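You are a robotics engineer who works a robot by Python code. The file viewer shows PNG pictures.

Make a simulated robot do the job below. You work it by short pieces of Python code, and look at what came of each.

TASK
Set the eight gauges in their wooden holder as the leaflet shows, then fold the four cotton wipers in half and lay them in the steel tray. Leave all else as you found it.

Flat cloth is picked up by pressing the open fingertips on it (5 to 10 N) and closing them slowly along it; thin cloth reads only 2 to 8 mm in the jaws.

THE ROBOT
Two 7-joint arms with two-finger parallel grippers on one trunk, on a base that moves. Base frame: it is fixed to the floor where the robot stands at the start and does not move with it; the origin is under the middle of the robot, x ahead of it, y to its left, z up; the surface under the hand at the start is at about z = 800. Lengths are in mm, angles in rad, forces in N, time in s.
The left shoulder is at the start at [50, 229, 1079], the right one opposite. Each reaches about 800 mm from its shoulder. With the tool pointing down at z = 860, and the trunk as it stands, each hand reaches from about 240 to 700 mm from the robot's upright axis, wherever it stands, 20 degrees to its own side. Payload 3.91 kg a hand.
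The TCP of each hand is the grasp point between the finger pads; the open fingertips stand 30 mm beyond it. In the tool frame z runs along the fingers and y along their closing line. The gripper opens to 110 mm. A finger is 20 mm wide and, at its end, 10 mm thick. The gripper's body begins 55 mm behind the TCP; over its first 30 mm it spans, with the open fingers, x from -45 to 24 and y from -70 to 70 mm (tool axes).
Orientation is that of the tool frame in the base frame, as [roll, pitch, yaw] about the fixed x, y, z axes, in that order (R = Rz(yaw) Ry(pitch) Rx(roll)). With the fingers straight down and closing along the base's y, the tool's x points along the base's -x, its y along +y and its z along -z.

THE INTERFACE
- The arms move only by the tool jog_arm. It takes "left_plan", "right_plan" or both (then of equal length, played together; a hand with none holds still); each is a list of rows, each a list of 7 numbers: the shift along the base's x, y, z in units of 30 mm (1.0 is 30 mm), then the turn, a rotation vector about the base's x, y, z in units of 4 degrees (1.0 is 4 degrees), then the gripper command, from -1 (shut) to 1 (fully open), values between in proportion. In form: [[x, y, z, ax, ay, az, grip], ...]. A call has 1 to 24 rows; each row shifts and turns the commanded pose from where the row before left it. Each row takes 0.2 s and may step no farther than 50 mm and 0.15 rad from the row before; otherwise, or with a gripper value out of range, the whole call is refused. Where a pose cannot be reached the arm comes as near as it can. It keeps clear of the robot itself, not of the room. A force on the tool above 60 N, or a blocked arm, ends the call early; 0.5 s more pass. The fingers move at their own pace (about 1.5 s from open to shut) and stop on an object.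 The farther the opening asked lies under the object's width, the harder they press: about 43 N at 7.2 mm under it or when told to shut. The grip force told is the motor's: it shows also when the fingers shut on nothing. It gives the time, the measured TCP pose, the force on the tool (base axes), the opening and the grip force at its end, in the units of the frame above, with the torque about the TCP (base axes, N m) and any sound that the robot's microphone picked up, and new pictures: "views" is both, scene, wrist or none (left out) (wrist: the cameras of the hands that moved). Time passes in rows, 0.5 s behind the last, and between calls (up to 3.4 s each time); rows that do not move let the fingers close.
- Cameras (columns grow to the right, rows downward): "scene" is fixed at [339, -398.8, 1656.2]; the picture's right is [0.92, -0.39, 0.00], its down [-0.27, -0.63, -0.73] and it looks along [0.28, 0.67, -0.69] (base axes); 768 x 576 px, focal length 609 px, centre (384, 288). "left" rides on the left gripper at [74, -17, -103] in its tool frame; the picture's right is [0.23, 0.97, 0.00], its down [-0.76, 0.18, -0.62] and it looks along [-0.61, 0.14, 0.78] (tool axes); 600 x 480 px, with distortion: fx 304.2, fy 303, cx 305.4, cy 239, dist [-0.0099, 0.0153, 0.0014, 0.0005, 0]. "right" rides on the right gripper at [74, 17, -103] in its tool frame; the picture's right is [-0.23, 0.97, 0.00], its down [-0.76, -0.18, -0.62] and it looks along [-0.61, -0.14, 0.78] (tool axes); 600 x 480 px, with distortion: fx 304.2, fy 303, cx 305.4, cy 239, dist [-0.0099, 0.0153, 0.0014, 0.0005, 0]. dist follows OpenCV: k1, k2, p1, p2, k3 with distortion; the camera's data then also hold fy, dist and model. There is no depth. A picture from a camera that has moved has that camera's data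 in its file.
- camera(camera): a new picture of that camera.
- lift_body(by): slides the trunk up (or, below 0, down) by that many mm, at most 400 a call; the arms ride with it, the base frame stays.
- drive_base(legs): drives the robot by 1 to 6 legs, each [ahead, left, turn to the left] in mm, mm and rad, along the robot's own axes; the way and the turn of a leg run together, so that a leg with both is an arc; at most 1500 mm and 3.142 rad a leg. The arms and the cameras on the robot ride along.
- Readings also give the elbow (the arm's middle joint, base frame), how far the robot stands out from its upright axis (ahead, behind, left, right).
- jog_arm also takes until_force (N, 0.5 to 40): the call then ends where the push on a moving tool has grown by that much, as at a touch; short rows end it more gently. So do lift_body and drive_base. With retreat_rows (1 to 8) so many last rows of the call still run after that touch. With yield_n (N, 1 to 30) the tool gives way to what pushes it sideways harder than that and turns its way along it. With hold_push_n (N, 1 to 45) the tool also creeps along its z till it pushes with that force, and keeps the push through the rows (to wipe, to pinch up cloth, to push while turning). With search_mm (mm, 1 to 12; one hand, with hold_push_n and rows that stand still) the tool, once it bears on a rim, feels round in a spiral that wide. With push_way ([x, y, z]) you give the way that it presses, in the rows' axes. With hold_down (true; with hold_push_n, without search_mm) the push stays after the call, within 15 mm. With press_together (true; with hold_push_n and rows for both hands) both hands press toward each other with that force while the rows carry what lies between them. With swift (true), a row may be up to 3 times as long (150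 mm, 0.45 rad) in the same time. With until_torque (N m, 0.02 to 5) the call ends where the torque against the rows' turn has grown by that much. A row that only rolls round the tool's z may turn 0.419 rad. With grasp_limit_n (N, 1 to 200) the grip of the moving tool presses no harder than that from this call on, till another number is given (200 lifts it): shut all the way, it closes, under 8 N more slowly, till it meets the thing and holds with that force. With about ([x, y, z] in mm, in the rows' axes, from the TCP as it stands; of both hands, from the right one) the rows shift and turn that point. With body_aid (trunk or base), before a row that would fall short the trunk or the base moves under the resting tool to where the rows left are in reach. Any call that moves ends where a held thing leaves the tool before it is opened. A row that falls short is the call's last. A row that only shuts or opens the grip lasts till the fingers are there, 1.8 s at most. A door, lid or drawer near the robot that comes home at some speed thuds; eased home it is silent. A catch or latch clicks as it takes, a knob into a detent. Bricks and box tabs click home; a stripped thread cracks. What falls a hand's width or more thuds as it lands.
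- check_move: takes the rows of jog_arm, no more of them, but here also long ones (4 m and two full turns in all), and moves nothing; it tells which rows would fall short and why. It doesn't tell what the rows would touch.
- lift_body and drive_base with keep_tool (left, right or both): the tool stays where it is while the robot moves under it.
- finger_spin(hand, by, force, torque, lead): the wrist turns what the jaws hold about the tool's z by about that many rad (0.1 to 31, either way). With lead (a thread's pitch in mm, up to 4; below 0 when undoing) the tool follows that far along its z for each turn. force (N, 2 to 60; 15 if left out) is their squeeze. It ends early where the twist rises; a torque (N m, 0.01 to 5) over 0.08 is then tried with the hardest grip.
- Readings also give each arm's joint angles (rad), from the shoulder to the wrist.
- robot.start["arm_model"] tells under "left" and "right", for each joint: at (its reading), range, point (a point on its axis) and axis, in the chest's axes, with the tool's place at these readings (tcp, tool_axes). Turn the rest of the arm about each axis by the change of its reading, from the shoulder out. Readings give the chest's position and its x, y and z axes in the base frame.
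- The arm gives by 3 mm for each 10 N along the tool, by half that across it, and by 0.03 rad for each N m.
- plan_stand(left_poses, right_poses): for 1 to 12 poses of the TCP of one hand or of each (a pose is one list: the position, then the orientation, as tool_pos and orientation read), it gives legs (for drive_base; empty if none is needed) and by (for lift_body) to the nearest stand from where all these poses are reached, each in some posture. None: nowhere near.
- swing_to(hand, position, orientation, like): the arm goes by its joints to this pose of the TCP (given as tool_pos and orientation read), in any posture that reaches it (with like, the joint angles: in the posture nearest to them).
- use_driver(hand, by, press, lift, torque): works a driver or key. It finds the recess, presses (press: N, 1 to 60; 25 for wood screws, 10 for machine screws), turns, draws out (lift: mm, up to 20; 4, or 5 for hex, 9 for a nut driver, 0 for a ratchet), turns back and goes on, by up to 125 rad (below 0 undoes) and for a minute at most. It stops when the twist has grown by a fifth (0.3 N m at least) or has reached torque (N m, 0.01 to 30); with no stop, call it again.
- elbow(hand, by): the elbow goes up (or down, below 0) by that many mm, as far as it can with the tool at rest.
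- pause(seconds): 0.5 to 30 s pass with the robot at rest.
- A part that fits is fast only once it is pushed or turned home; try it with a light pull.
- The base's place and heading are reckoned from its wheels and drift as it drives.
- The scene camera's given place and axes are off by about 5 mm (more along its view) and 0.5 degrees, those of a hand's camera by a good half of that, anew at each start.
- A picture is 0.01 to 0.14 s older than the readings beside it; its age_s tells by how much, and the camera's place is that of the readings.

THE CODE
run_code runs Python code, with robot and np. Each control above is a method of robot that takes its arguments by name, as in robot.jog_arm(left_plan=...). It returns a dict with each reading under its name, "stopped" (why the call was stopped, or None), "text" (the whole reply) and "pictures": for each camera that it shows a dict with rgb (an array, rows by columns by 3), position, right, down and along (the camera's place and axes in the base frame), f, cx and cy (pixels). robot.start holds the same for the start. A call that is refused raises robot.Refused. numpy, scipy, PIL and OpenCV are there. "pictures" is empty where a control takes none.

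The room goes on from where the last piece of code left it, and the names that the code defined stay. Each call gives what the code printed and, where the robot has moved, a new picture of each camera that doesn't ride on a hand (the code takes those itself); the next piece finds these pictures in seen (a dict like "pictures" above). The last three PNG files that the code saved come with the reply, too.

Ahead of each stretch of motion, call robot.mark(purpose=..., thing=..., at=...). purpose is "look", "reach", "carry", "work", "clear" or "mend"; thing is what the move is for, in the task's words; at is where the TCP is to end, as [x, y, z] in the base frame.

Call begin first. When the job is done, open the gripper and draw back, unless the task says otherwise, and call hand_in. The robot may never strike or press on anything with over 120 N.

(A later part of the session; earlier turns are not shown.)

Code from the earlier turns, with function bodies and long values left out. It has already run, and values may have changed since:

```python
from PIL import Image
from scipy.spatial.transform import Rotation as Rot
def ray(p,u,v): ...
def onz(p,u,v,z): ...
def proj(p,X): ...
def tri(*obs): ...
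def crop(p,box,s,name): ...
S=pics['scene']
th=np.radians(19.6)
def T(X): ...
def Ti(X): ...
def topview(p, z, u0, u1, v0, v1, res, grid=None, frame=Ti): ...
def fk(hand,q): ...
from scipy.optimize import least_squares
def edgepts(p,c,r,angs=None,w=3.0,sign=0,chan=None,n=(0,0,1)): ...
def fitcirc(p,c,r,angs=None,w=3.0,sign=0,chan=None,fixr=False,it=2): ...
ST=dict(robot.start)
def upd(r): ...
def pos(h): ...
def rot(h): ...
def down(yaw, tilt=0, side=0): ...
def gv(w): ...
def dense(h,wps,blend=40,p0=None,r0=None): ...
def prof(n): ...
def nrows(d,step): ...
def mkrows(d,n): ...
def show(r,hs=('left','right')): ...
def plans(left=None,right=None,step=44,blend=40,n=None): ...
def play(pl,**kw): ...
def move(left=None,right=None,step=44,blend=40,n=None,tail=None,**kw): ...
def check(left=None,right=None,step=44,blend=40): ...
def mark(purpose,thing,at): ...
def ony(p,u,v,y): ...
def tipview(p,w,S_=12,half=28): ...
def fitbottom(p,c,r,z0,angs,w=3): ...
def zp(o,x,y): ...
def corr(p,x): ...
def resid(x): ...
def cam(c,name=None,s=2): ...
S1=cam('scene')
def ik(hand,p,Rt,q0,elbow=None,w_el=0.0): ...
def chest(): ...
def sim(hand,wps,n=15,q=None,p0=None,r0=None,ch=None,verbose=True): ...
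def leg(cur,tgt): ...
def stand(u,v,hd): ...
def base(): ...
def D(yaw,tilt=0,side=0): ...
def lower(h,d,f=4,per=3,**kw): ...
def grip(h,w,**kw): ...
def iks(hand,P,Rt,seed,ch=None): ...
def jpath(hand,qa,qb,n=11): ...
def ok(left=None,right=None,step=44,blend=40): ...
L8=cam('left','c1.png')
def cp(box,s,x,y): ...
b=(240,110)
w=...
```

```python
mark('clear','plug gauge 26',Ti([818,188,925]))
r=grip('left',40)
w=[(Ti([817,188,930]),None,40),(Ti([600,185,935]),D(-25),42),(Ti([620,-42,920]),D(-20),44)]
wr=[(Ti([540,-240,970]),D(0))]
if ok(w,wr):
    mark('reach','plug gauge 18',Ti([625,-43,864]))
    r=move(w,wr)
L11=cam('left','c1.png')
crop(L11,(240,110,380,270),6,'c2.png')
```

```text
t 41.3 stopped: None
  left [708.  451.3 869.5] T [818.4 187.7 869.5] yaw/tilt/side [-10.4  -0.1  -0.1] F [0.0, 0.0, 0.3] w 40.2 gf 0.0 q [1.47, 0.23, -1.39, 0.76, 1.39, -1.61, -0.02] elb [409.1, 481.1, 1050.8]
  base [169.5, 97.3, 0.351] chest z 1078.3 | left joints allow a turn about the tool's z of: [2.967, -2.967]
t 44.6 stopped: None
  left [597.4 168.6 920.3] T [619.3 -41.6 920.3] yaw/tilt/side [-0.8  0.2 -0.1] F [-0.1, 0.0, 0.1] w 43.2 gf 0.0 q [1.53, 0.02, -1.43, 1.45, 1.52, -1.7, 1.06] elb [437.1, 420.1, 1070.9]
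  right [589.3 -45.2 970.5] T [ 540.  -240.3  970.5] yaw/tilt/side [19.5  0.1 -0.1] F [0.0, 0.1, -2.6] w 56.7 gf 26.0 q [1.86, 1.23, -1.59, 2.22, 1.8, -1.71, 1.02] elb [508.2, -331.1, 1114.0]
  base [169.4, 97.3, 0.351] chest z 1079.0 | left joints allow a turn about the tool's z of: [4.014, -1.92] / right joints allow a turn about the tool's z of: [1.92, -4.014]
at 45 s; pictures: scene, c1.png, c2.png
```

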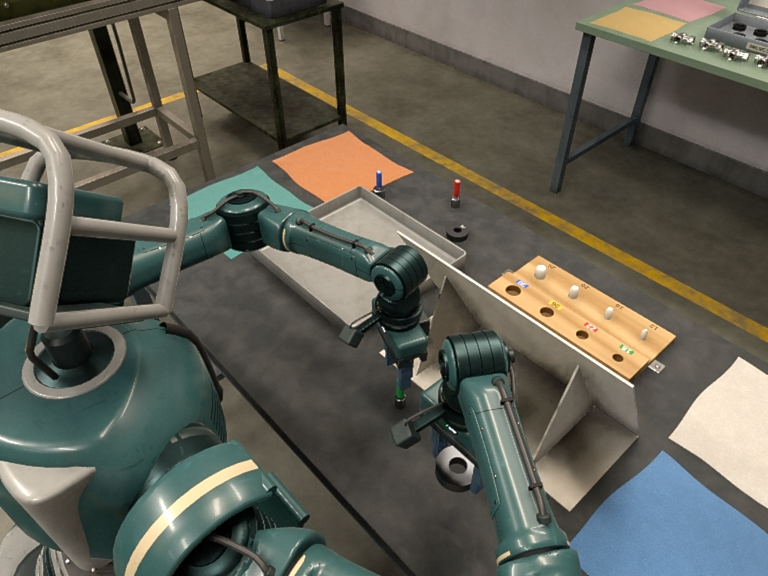

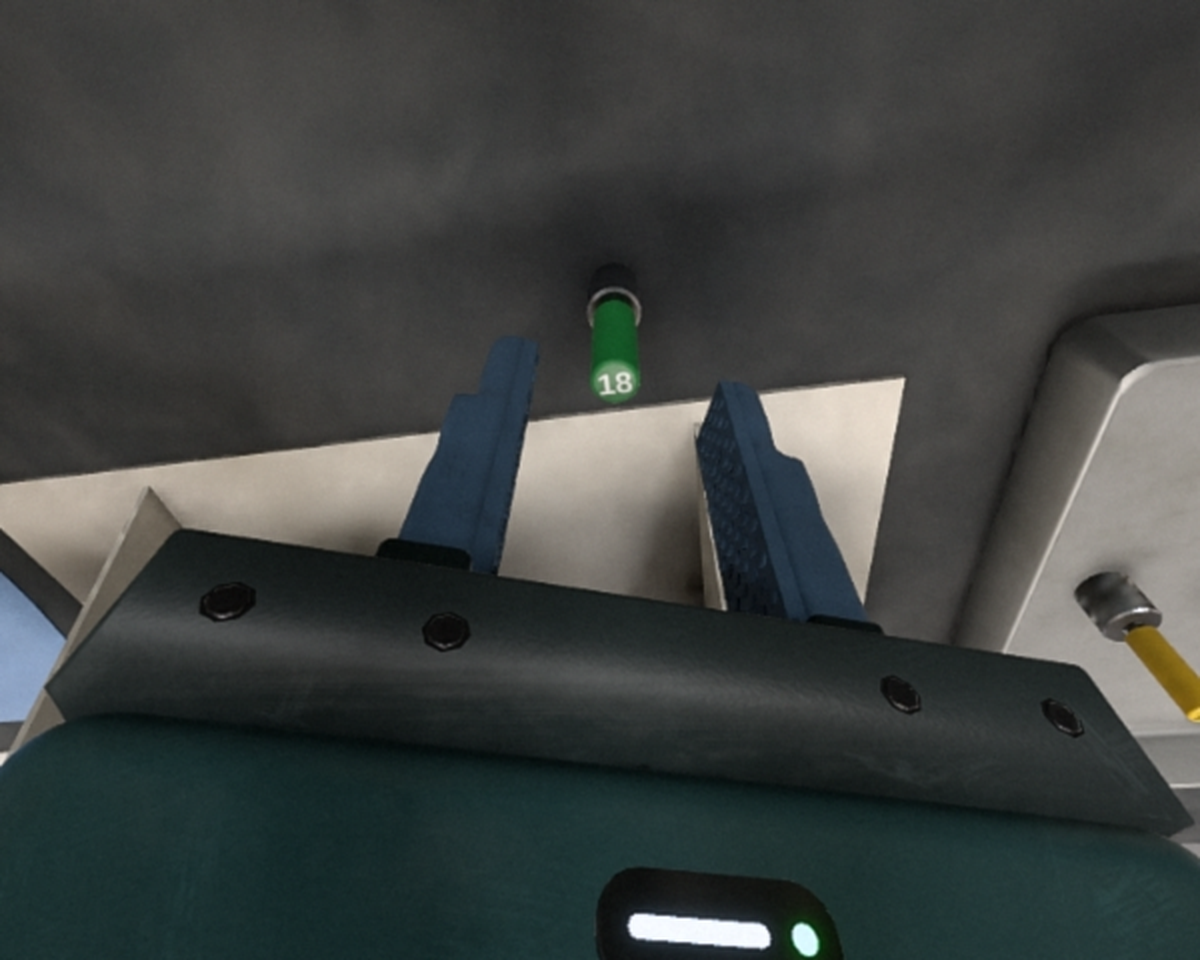

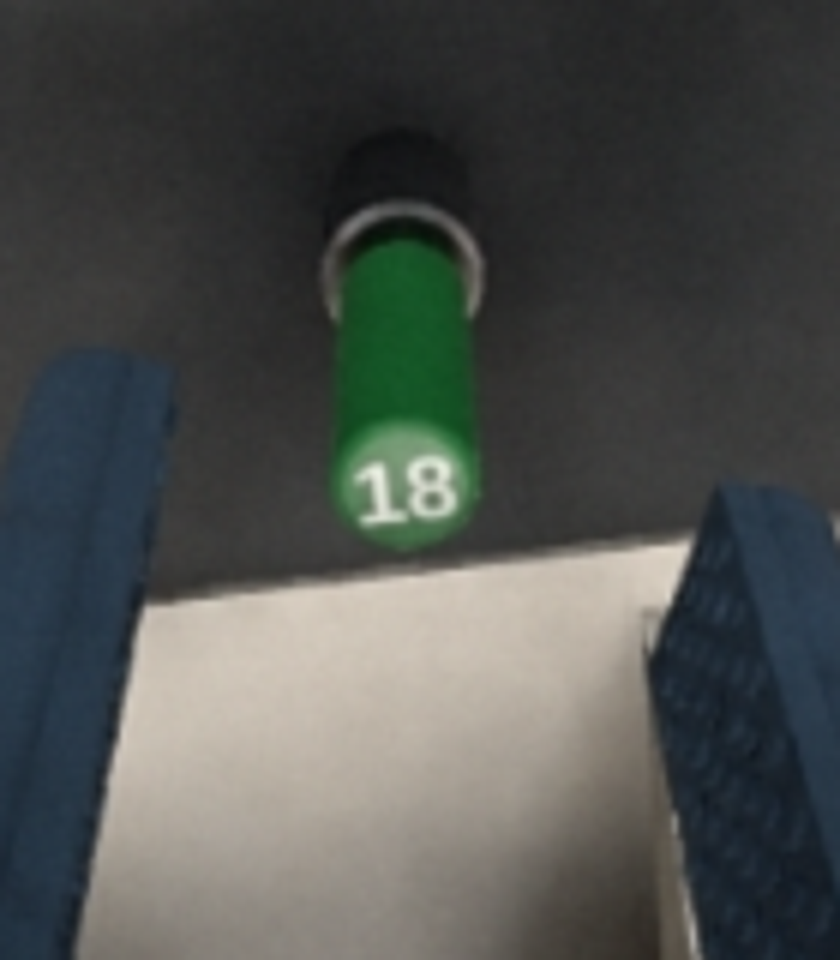

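```python
for z in (870,873): print('top',z,onz(L11,*cp(b,6,406,482),z))
for z in (821,824): print('shoulder',z,onz(L11,*cp(b,6,403,277),z))
g=onz(L11,*cp(b,6,406,482),872)
r=move([([g[0],g[1],900],D(-20),40),([g[0],g[1],864],None,32)],step=24,tail=[0])
L12=cam('left','c2.png')
if 11<ST['left_grip_width']<16:
    p=T(pos('left'))
    w=[(Ti([p[0]-5,p[1]+3,915]),),(Ti([545,265,975]),D(60))]
    if ok(w):
        mark('carry','plug gauge 18',w[-1][0])
        r=move(w)
L13=cam('left','c1.png')
Image.fromarray(topview(L13,0,-1000,1500,0,2500,3,500)).save('c3.png')
```

```text
top 870 [605.6 168.4 870. ]
top 873 [603.9 168.  873. ]
shoulder 821 [606.4 168.2 821. ]
shoulder 824 [605.2 168.  824. ]
t 46.9 stopped: None
  left [604.4 167.8 864.5] T [625.7 -44.7 864.5] yaw/tilt/side [-0.4  0.1 -0.1] F [-0.2, 0.1, 0.6] w 13.2 gf 28.6 q [1.44, 0.01, -1.49, 1.41, 1.43, -1.62, 1.03] elb [434.9, 417.0, 1041.1]
  base [169.5, 97.3, 0.351] chest z 1079.0 | left joints allow a turn about the tool's z of: [4.014, -1.92]
t 50.1 stopped: None
  left [424.2 432.3 974.2] T [544.6 265.  974.2] yaw/tilt/side [79.8 -0.1  0.1] F [0.0, -0.1, -0.4] w 13.0 gf 27.7 q [1.61, 1.06, -1.31, 2.19, 1.77, -1.8, 2.2] elb [209.1, 629.1, 1090.8]
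  base [169.5, 97.3, 0.351] chest z 1078.9 | left joints allow a turn about the tool's z of: [5.236, -0.698]
at 50 s; pictures: scene, c2.png, c1.png, c3.png
```

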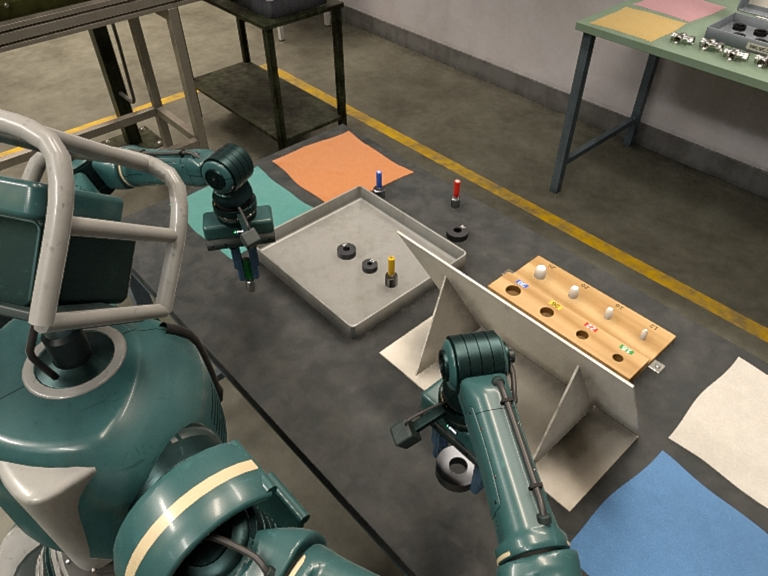

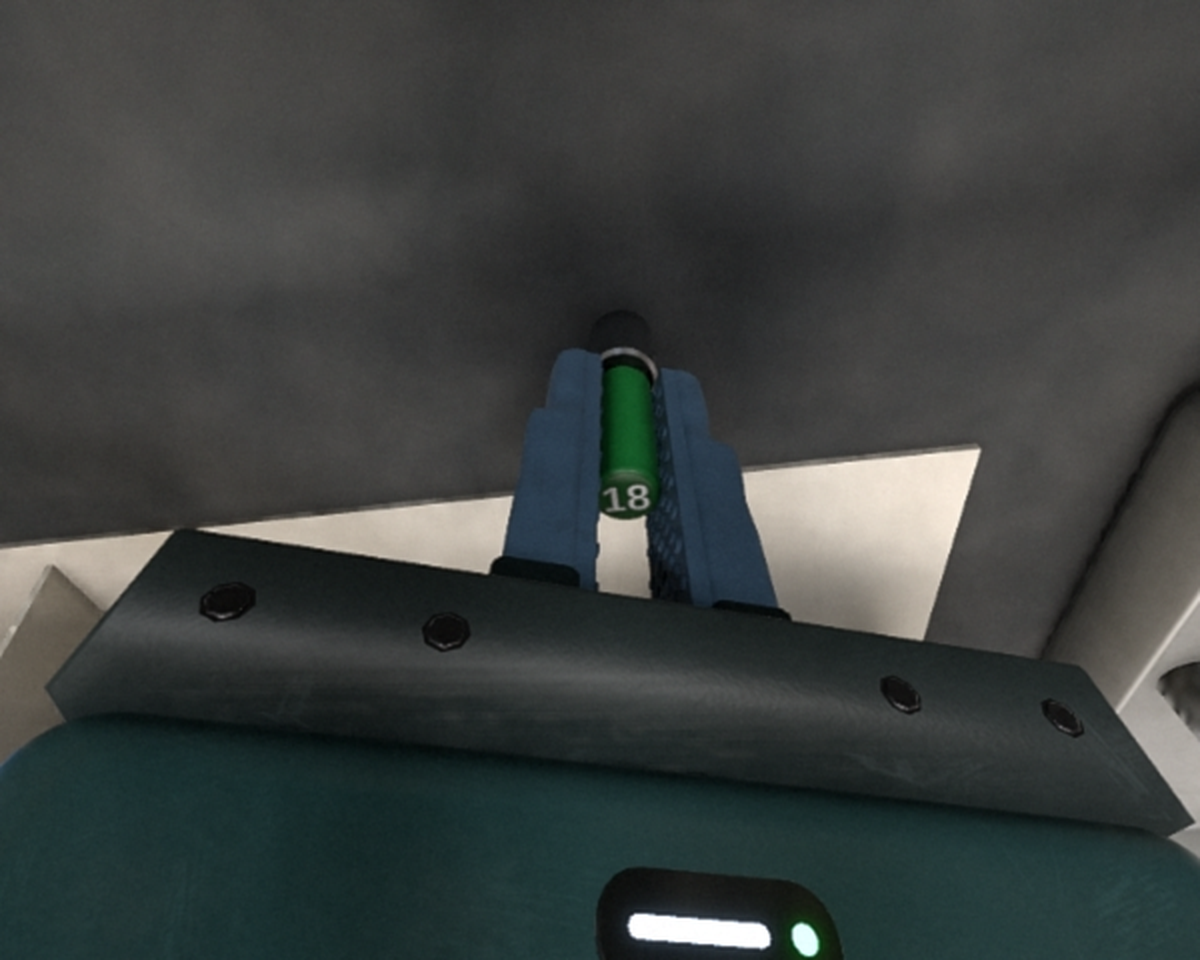

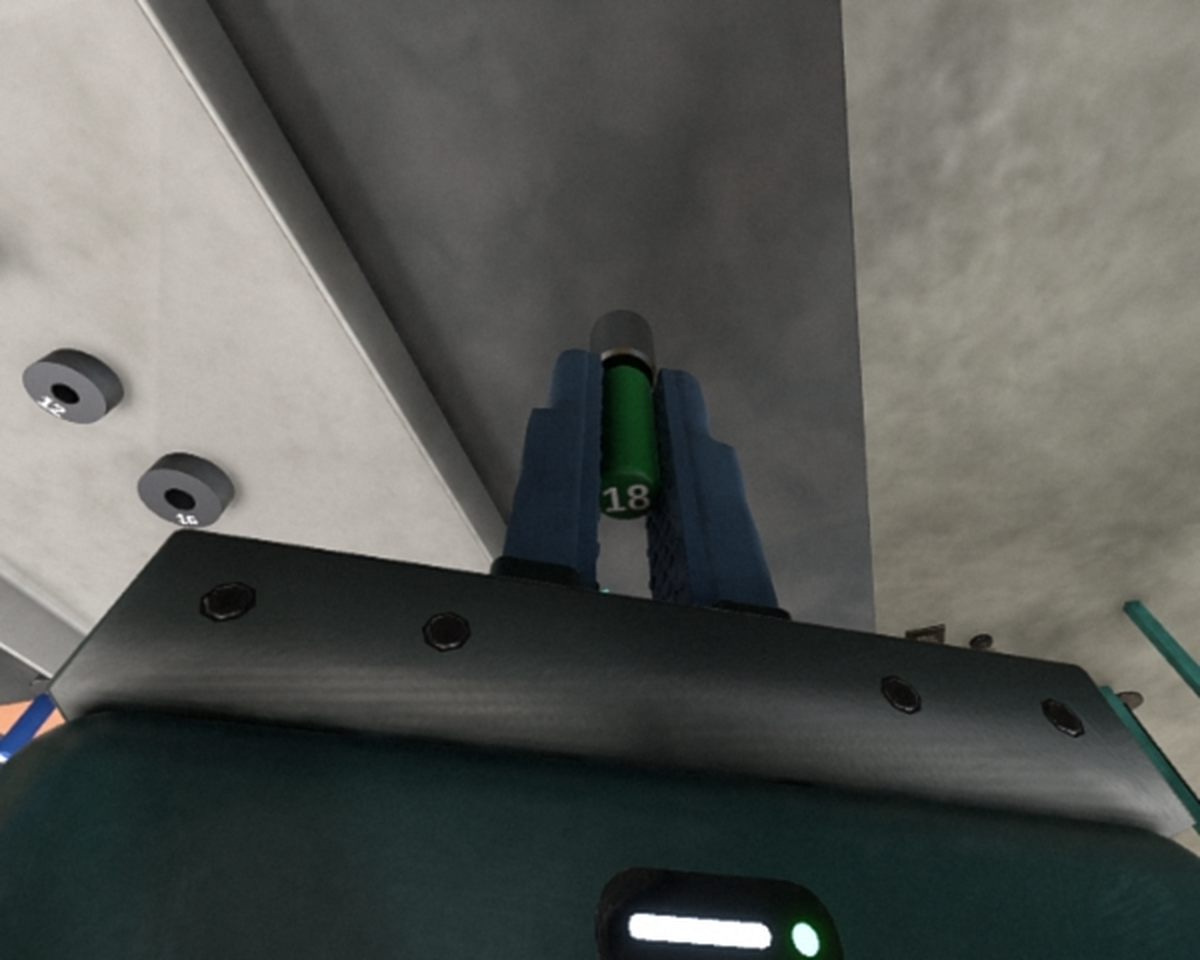

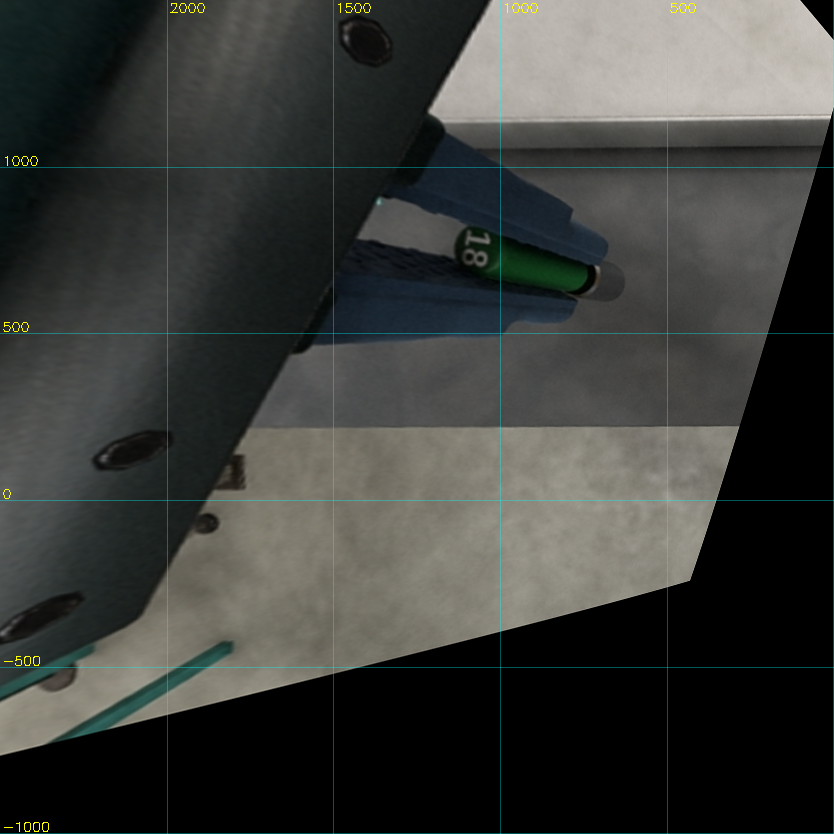

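```python
def drive(stands,**kw):
    cur=base();lg=[]
    for s_ in stands:
        t=stand(*s_);t[2]=cur[2]+(t[2]-cur[2]+np.pi)%(2*np.pi)-np.pi
        lg.append(leg(cur,t));cur=t
    print(np.round(lg,2).tolist())
    r=upd(robot.drive_base(legs=lg,**kw));show(r);print('base T',T([*base()[:2],0])[:2],np.degrees(base()[2]-th),r['stands out']);return r
mark('carry','plug gauge 18 and ring gauge 25',Ti([1030,790,975]))
r=drive([(85,740,-3),(445,1140,-90),(800,1140,-90)])
L14=cam('left','c1.png');R14=cam('right','c2.png')
Image.fromarray(topview(L14,0,500,3000,-500,2500,3,500)).save('c3.png')
```

```text
[[-122.63, 702.81, -0.06], [-46.7, 591.7, -1.52], [-0.0, 355.0, 0.0]]
t 65.4 stopped: None
  left [ 710.6 1059.6  974. ] T [1024.9  759.8  974. ] yaw/tilt/side [-12.7  -0.    0.2] F [0.1, 0.0, -0.6] w 13.0 gf 28.1 q [1.61, 1.06, -1.31, 2.19, 1.77, -1.8, 2.2] elb [915.9, 1266.8, 1091.0]
  right [225.8 916.  970.3] T [520.  787.2 970.3] yaw/tilt/side [-73.    0.1   0. ] F [-0.3, 0.1, -2.5] w 56.7 gf 25.5 q [1.86, 1.23, -1.59, 2.22, 1.8, -1.71, 1.02] elb [-55.0, 1010.1, 1114.0]
  base [382.0, 1329.6, -1.261] chest z 1079.1 | cut short: leg 2
base T [ 805.9 1124.4] -91.8499779659968 [410.0, 300.0, 550.0, 580.0]
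at 65 s; pictures: scene, c1.png, c2.png, c3.png
```

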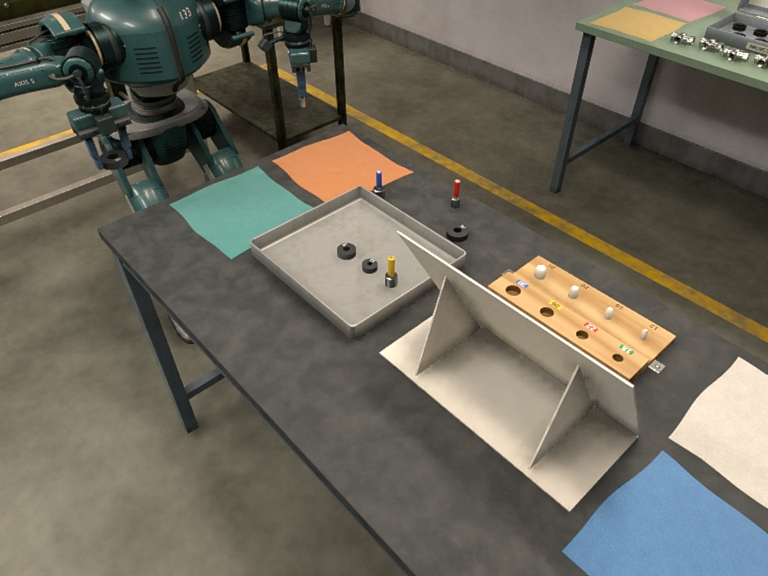

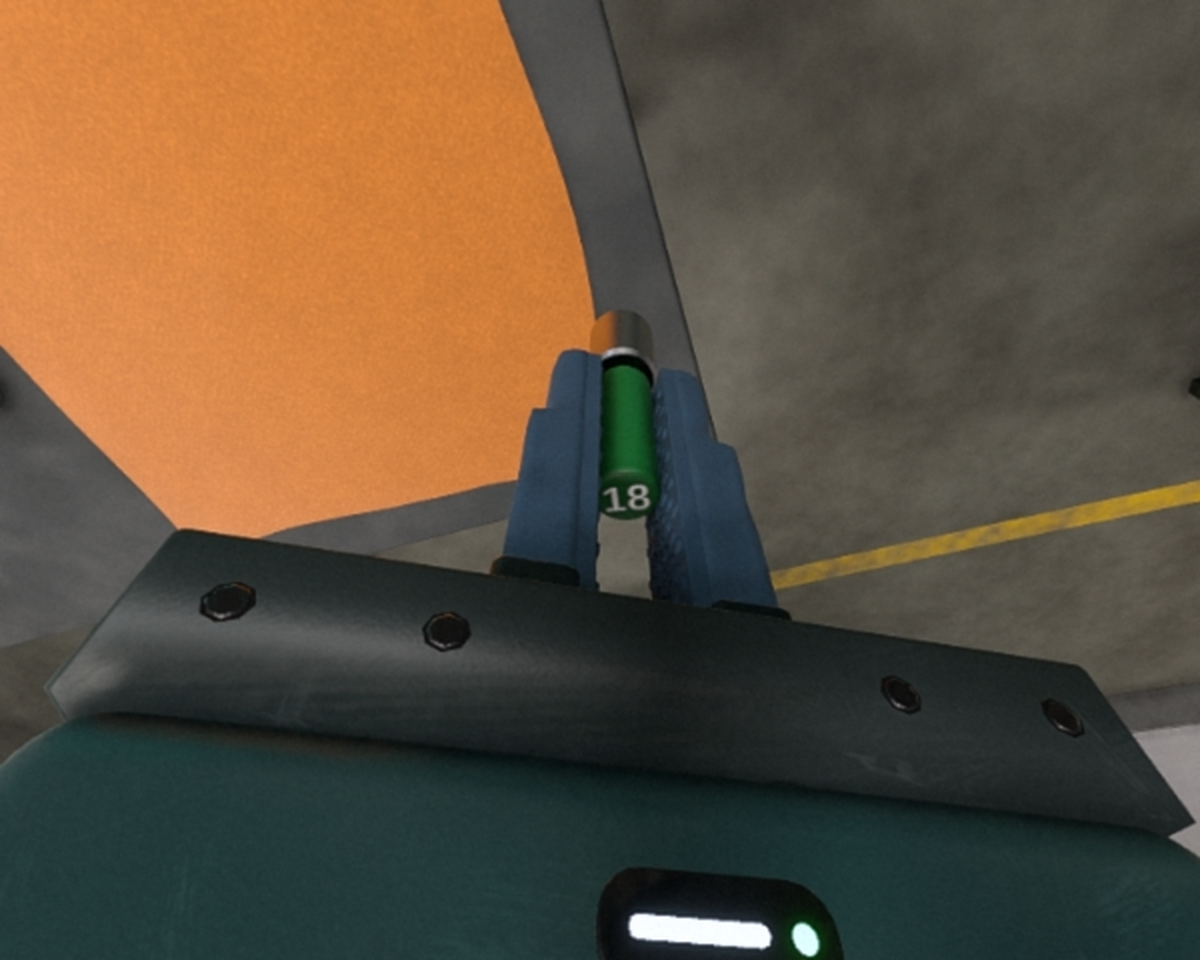

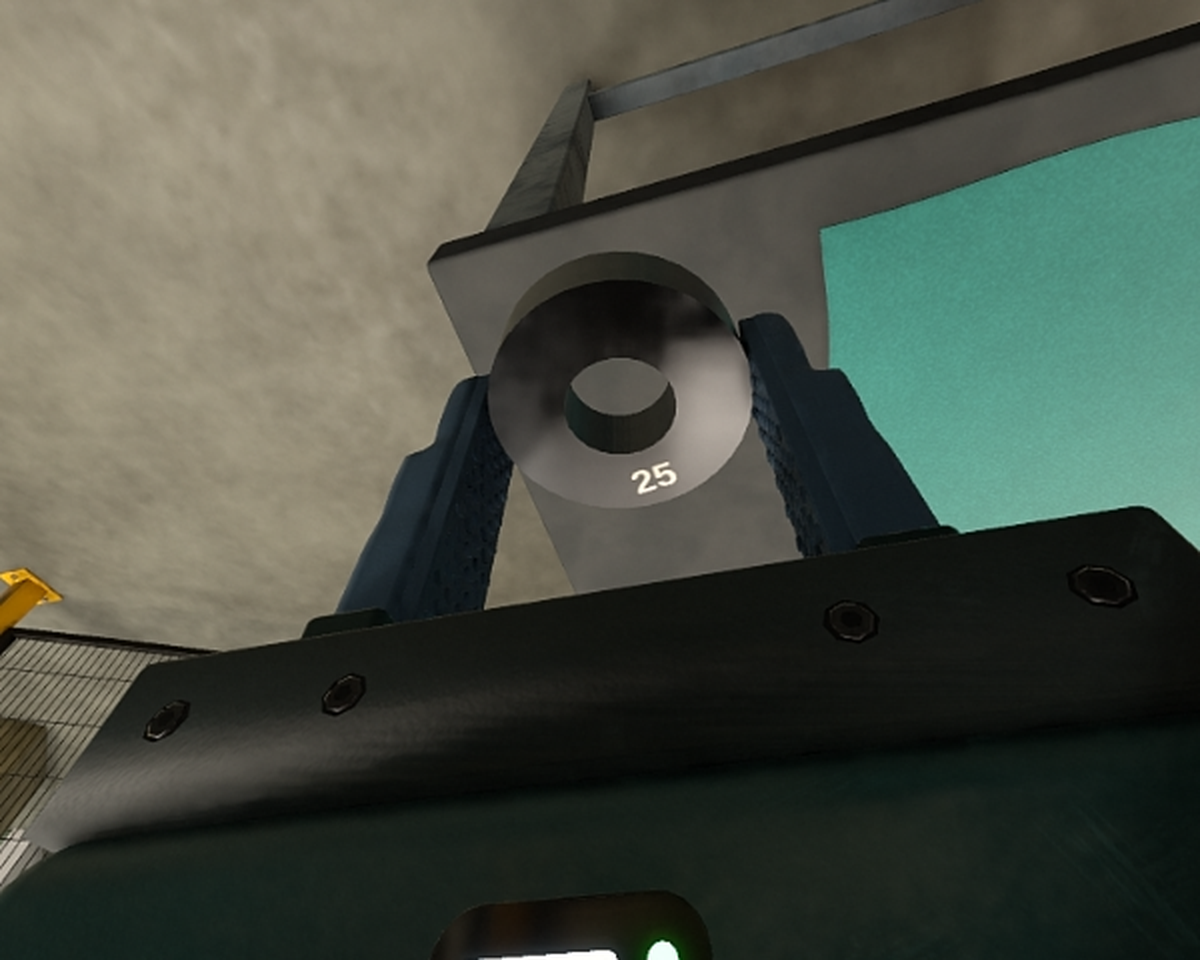

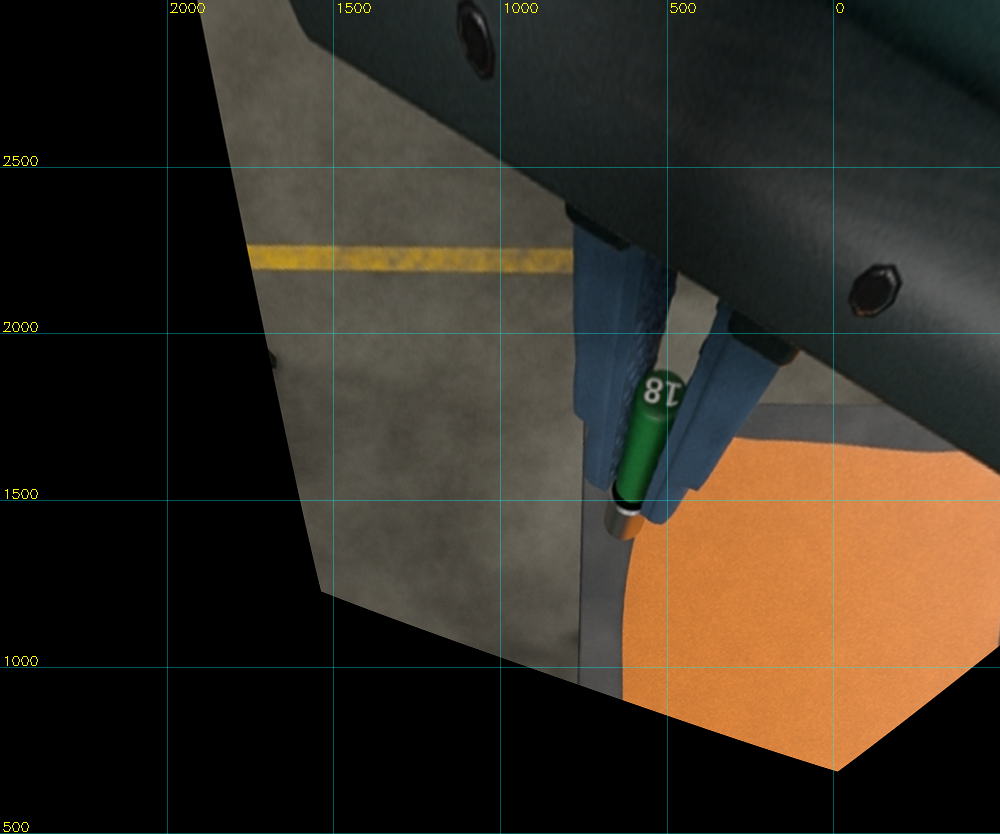

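```python
print(r['text'])
S2=cam('scene')
print('table corner by right cam',T(onz(R14,214,132,802)),'teal corner',T(onz(R14,410.5,114,803)))
print('scene',T(onz(S2,98.5,230,802)),T(onz(S2,171.5,204,803)))
print('left edge by left cam',T(onz(L14,301,0,802)),T(onz(L14,350,185,802)),'far edge',T(onz(L14,250,261,802)),T(onz(L14,2,324,802)))
crop(S2,(0,0,380,260),3.5,'c1.png')
```

```text
time: 65.4
left_tool_pos: [710.6, 1059.6, 974.0]
left_orientation: [3.138, 0.0, 2.92]
left_force: [0.1, 0.0, -0.6]
left_ft_torque: [0.0, 0.01, 0.0]
left_grip_width: 13.0
left_grasp_force: 28.1
left_joint angles: [1.613, 1.058, -1.307, 2.189, 1.768, -1.803, 2.196]
left_elbow: [915.9, 1266.8, 1091.0]
right_tool_pos: [225.8, 916.0, 970.3]
right_orientation: [-3.142, 0.002, 1.868]
right_force: [-0.3, 0.1, -2.5]
right_ft_torque: [-0.02, -0.04, -0.01]
right_grip_width: 56.7
right_grasp_force: 25.5
right_joint angles: [1.859, 1.227, -1.588, 2.22, 1.799, -1.712, 1.021]
right_elbow: [-55.0, 1010.1, 1114.0]
trunk travel left (down, up): [-299.0, 204.0]
robot x, y, heading: [382.0, 1329.6, -1.261]
stands out: [410.0, 300.0, 550.0, 580.0]
chest position: [383.1, 1325.9, 1079.1]
chest axes: [[0.3036, -0.9528, -0.0002], [0.9528, 0.3036, 0.0007], [-0.0006, -0.0004, 1.0]]
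cut short: leg 2
table corner by right cam [435.8 791.2 802. ] teal corner [601.5 760.  803. ]
scene [443.8 756.4 802. ] [614.8 734.8 803. ]
left edge by left cam [951.1 779.5 802. ] [1105.2  776.4  802. ] far edge [1166.2  636.5  802. ] [1159.4  241.4  802. ]
at 65 s; pictures: c1.png
```

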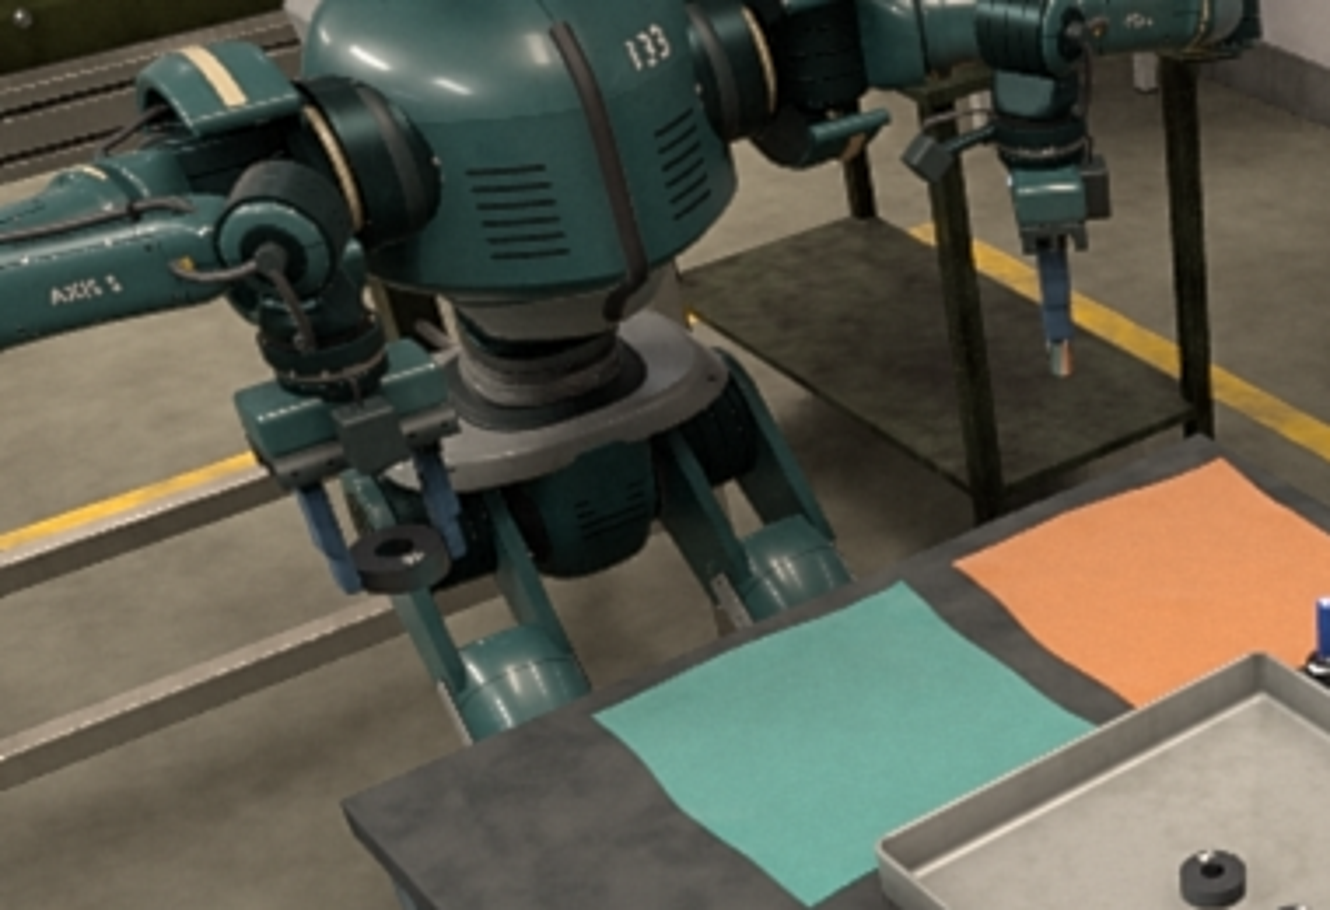

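```python
mark('carry','plug gauge 18 and ring gauge 25',Ti([1180,450,975]))
r=drive([(1165,1140,-91),(1535,770,-181)])
L15=cam('left','c1.png');R15=cam('right','c2.png')
Image.fromarray(topview(L15,0,500,3000,-1500,1500,3,500)).save('c3.png')
```

```text
[[-24.51, 358.62, 0.01], [-10.14, 581.11, -1.57]]
t 74.1 stopped: None
  left [890.4 909.7 974. ] T [1144.   558.3  974. ] yaw/tilt/side [-106.    -0.     0.2] F [0.3, -0.1, -0.5] w 13.0 gf 28.1 q [1.61, 1.06, -1.31, 2.19, 1.77, -1.8, 2.2] elb [1086.0, 693.1, 1091.2]
  right [ 774.5 1401.7  970.6] T [1199.8 1060.7  970.6] yaw/tilt/side [-166.3    0.1   -0.1] F [-0.2, 0.1, -2.9] w 56.7 gf 25.9 q [1.86, 1.23, -1.59, 2.22, 1.8, -1.71, 1.02] elb [884.1, 1677.0, 1113.9]
  base [1171.3, 1221.5, -2.888] chest z 1079.1 | cut short: leg 2
base T [1513.2  757.8] -185.07021123378175 [410.0, 300.0, 550.0, 580.0]
at 74 s; pictures: scene, c1.png, c2.png, c3.png
```

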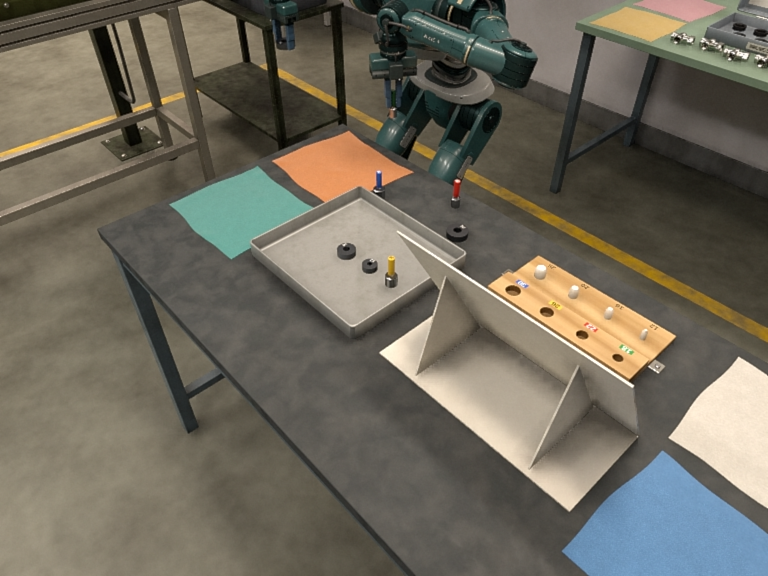

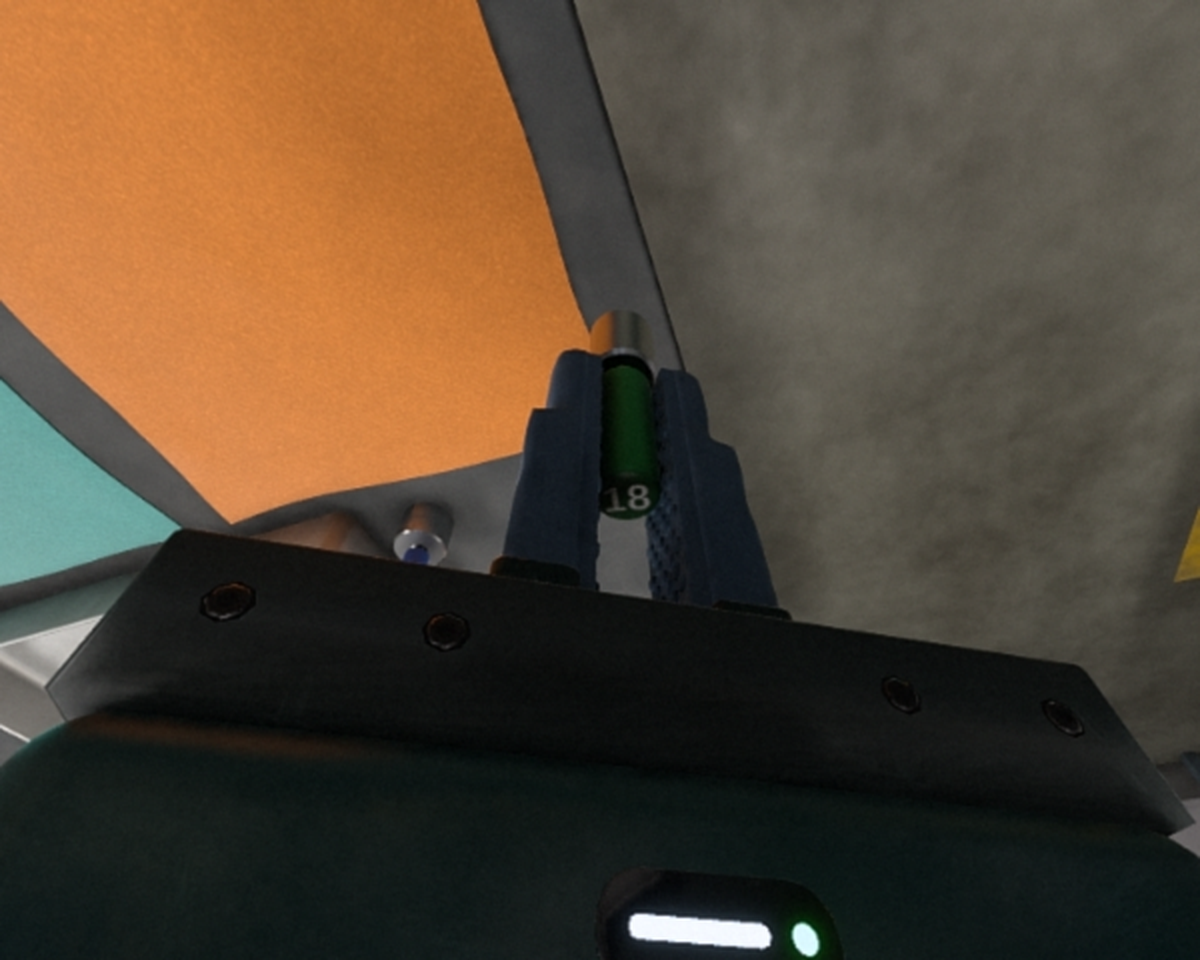

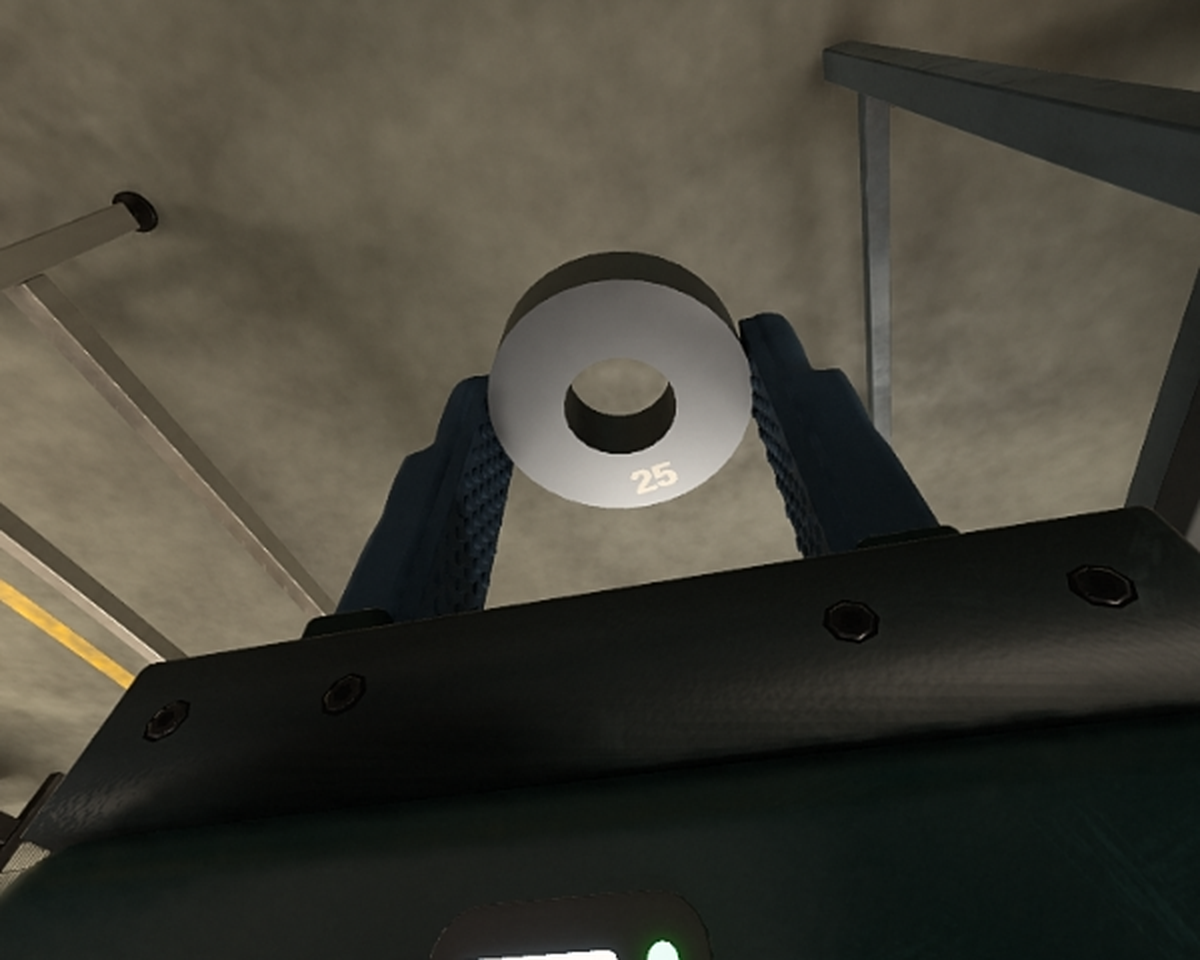

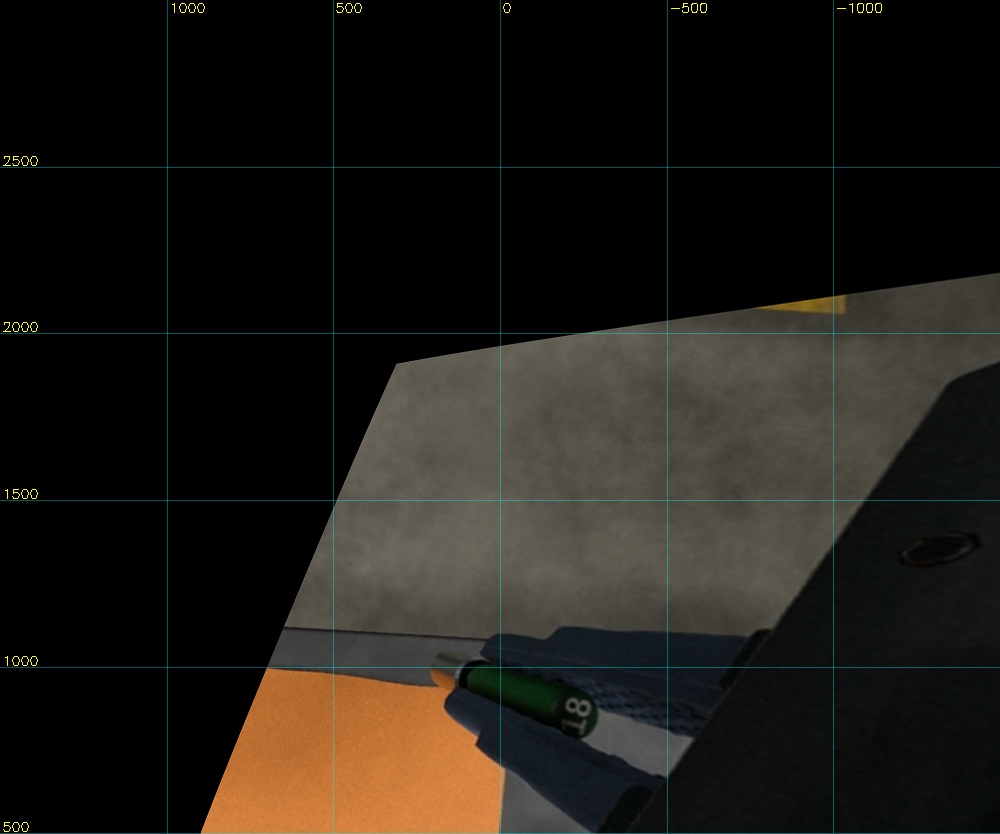

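```python
S3=cam('scene')
def ctr(p,u,v,z,r,sign=0): 
    c=fitcirc(p,onz(p,u,v,z),r,sign=sign,w=2)[0];return proj(p,c)[0]
crop(S2,(320,225,420,305),10,'c1.png');crop(S1,(225,290,305,385),10,'c2.png')
print(ctr(S,426.5,471,817,29,-1),ctr(S1,358,372,816,17,-1),ctr(S2,346,248,821,21),ctr(S2,370,264,821,17))
```

```text
[426.3 470.7] [357.7 372.2] [346.  248.6] [369.2 263.6]
at 74 s; pictures: c1.png, c2.png
```

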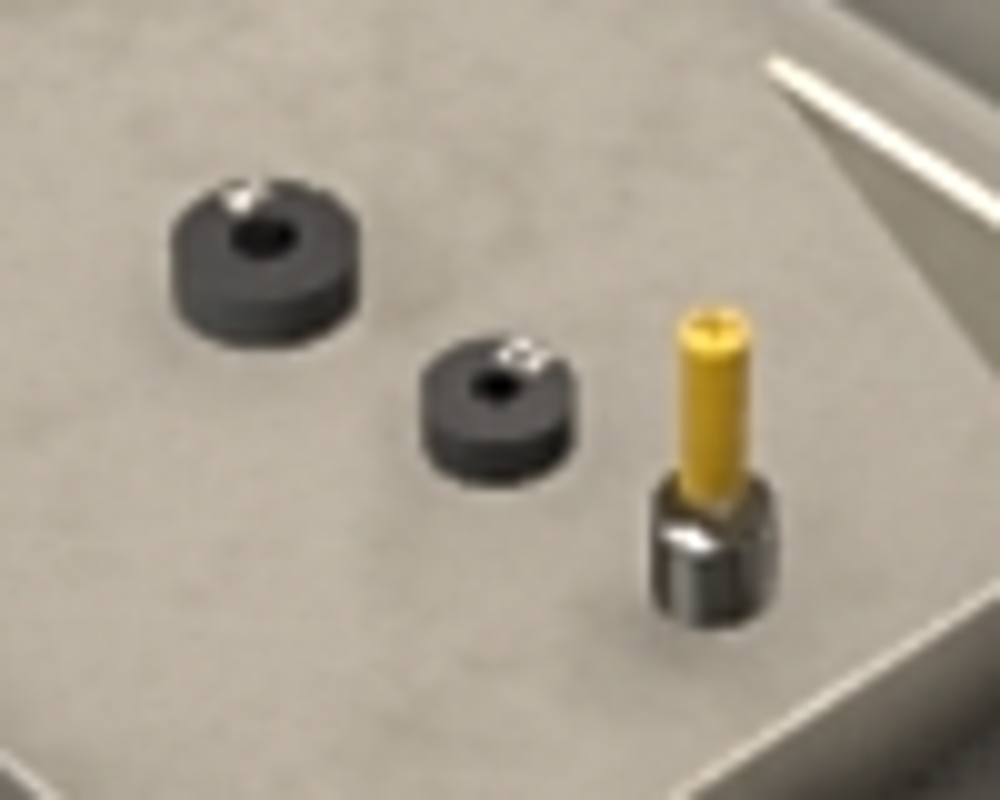

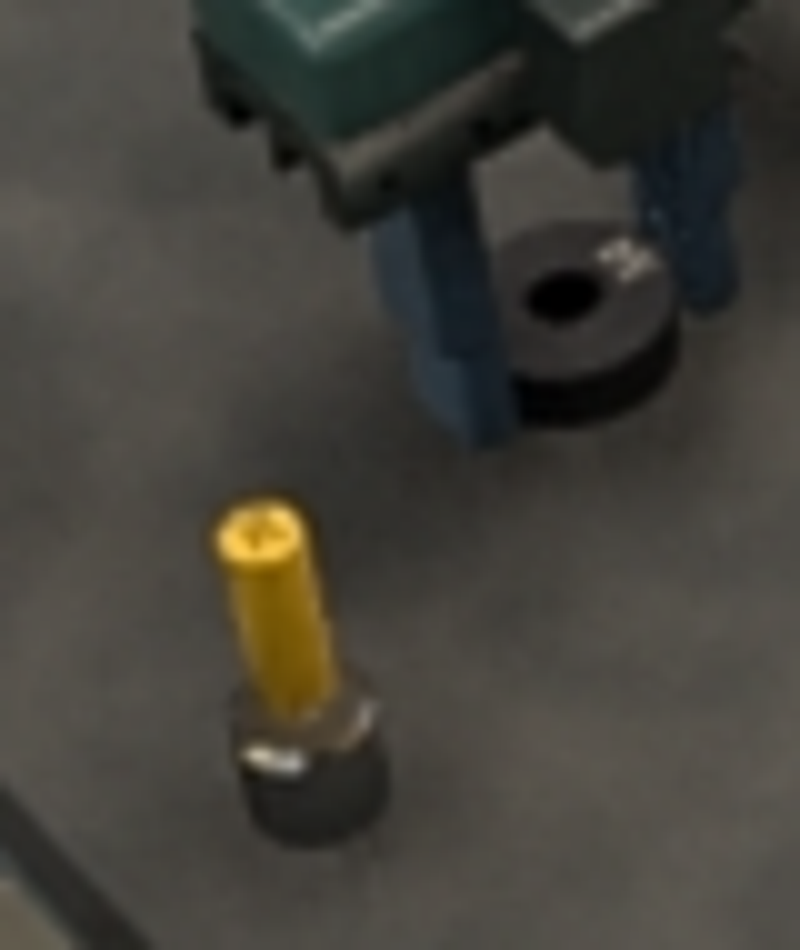

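```python
KP=[([585.5,31.4,817],(426.3,470.7)),([558.5,253,817],(357.7,372.2)),([471.5,426.5,817],cp((225,290),10,563,296)),([397.5,339.5,872],cp((225,290),10,262,534)),
 ([604.4,168,872],cp((230,280),5,854,494)),([658.2,579.6,821],cp((320,225),10,265,237)),([685.3,515,821],cp((320,225),10,496,387)),([707.5,451.3,877],cp((320,225),10,716,329))]
def scorr(p,x):
    q=dict(p);q['position']=np.array(p['position'])+x[:3];dR=Rot.from_rotvec(np.radians(x[3:6]))
    for k in('right','down','along'): q[k]=dR.apply(p[k])
    return q
def rs(x):
    q=scorr(S,x);return np.r_[np.concatenate([(proj(q,P)[0]-uv)/.8 for P,uv in KP]),x[:3]/6,x[3:]/.5]
s=least_squares(rs,np.zeros(6));SC=s.x;print(np.round(s.x,2).tolist(),s.fun)
def scene(name=None,s=2): return scorr(cam('scene',name,s),SC)
Sc=scorr(S2,SC)
def T0(X):
    X=np.array(X,float);a=np.radians(19.6); c,s=np.cos(a),np.sin(a)
    o=X.copy(); o[...,0]=c*X[...,0]+s*X[...,1]; o[...,1]=-s*X[...,0]+c*X[...,1]; return o
def T0i(X):
    X=np.array(X,float);a=np.radians(19.6); c,s=np.cos(a),np.sin(a)
    o=X.copy(); o[...,0]=c*X[...,0]-s*X[...,1]; o[...,1]=s*X[...,0]+c*X[...,1]; return o
hb=(470,230)
for z in (835,845):
    print('holes',z,[T0(onz(Sc,*cp(hb,6,*q),z))[:2].round(1).tolist() for q in((260,362),(461,492),(673,628),(887,767))])
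for z in (815,825):
    print('peg feet',z,[T0(onz(Sc,*cp(hb,6,*q),z))[:2].round(1).tolist() for q in((421,272),(620,392),(829,519),(1039,648))])
print('blue',T0(onz(Sc,*cp((340,150),8,311,176),872)),'red',T0(onz(Sc,*cp((340,150),8,939,248),872)),'ring20',T0(onz(Sc,*cp((340,150),8,940,640),818)))
print('corners',[T0(onz(Sc,u,v,802))[:2].round(0).tolist() for u,v in((98.5,230),(343,124),(415,575),(767,364))])
print('orange',[T0(onz(Sc,u,v,803))[:2].round(0).tolist() for u,v in((272,161),(349,131),(413,172))])
print('L15 edge',T(onz(L15,286,0,802)),T(onz(L15,341,185,802)),'blue shoulder',T(onz(L15,210,273,824)),'orange corner',T(onz(L15,115.5,262,803)))
print('R15 leg',T(onz(R15,413,33,0)))
Image.fromarray(topview(Sc,803,400,1250,-700,820,1.2,100,frame=T0i)).save('c1.png')
```

```text
[-2.34, 1.68, -3.22, 0.52, -0.22, -0.04] [-1.  -0.  -0.8 -0.9  1.6  1.1 -0.1  0.3  1.1  0.8  0.1 -0.5 -0.4 -0.9
 -0.6  0.  -0.4  0.3 -0.5  1.  -0.4 -0.1]
holes 835 [[962.3, -10.7], [961.8, -91.8], [961.6, -170.7], [960.8, -245.1]]
holes 845 [[952.8, -16.6], [952.3, -96.6], [952.1, -174.6], [951.3, -248.1]]
peg feet 815 [[1058.4, -7.7], [1058.4, -89.3], [1058.1, -169.3], [1057.3, -244.4]]
peg feet 825 [[1048.0, -13.4], [1048.0, -94.0], [1047.7, -173.1], [1046.9, -247.3]]
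blue [1016.3  444.6  872. ] red [1125.4  292.4  872. ] ring20 [1042.7  210.   818. ]
corners [[451.0, 776.0], [1186.0, 787.0], [446.0, -263.0], [1179.0, -427.0]]
orange [[916.0, 755.0], [1171.0, 742.0], [1154.0, 465.0]]
L15 edge [1158.4  635.3  802. ] [1148.   481.1  802. ] blue shoulder [974.1 442.6 824. ] orange corner [862.1 486.9 803. ]
R15 leg [1090.3  771.3    0. ]
at 74 s; pictures: c1.png
```

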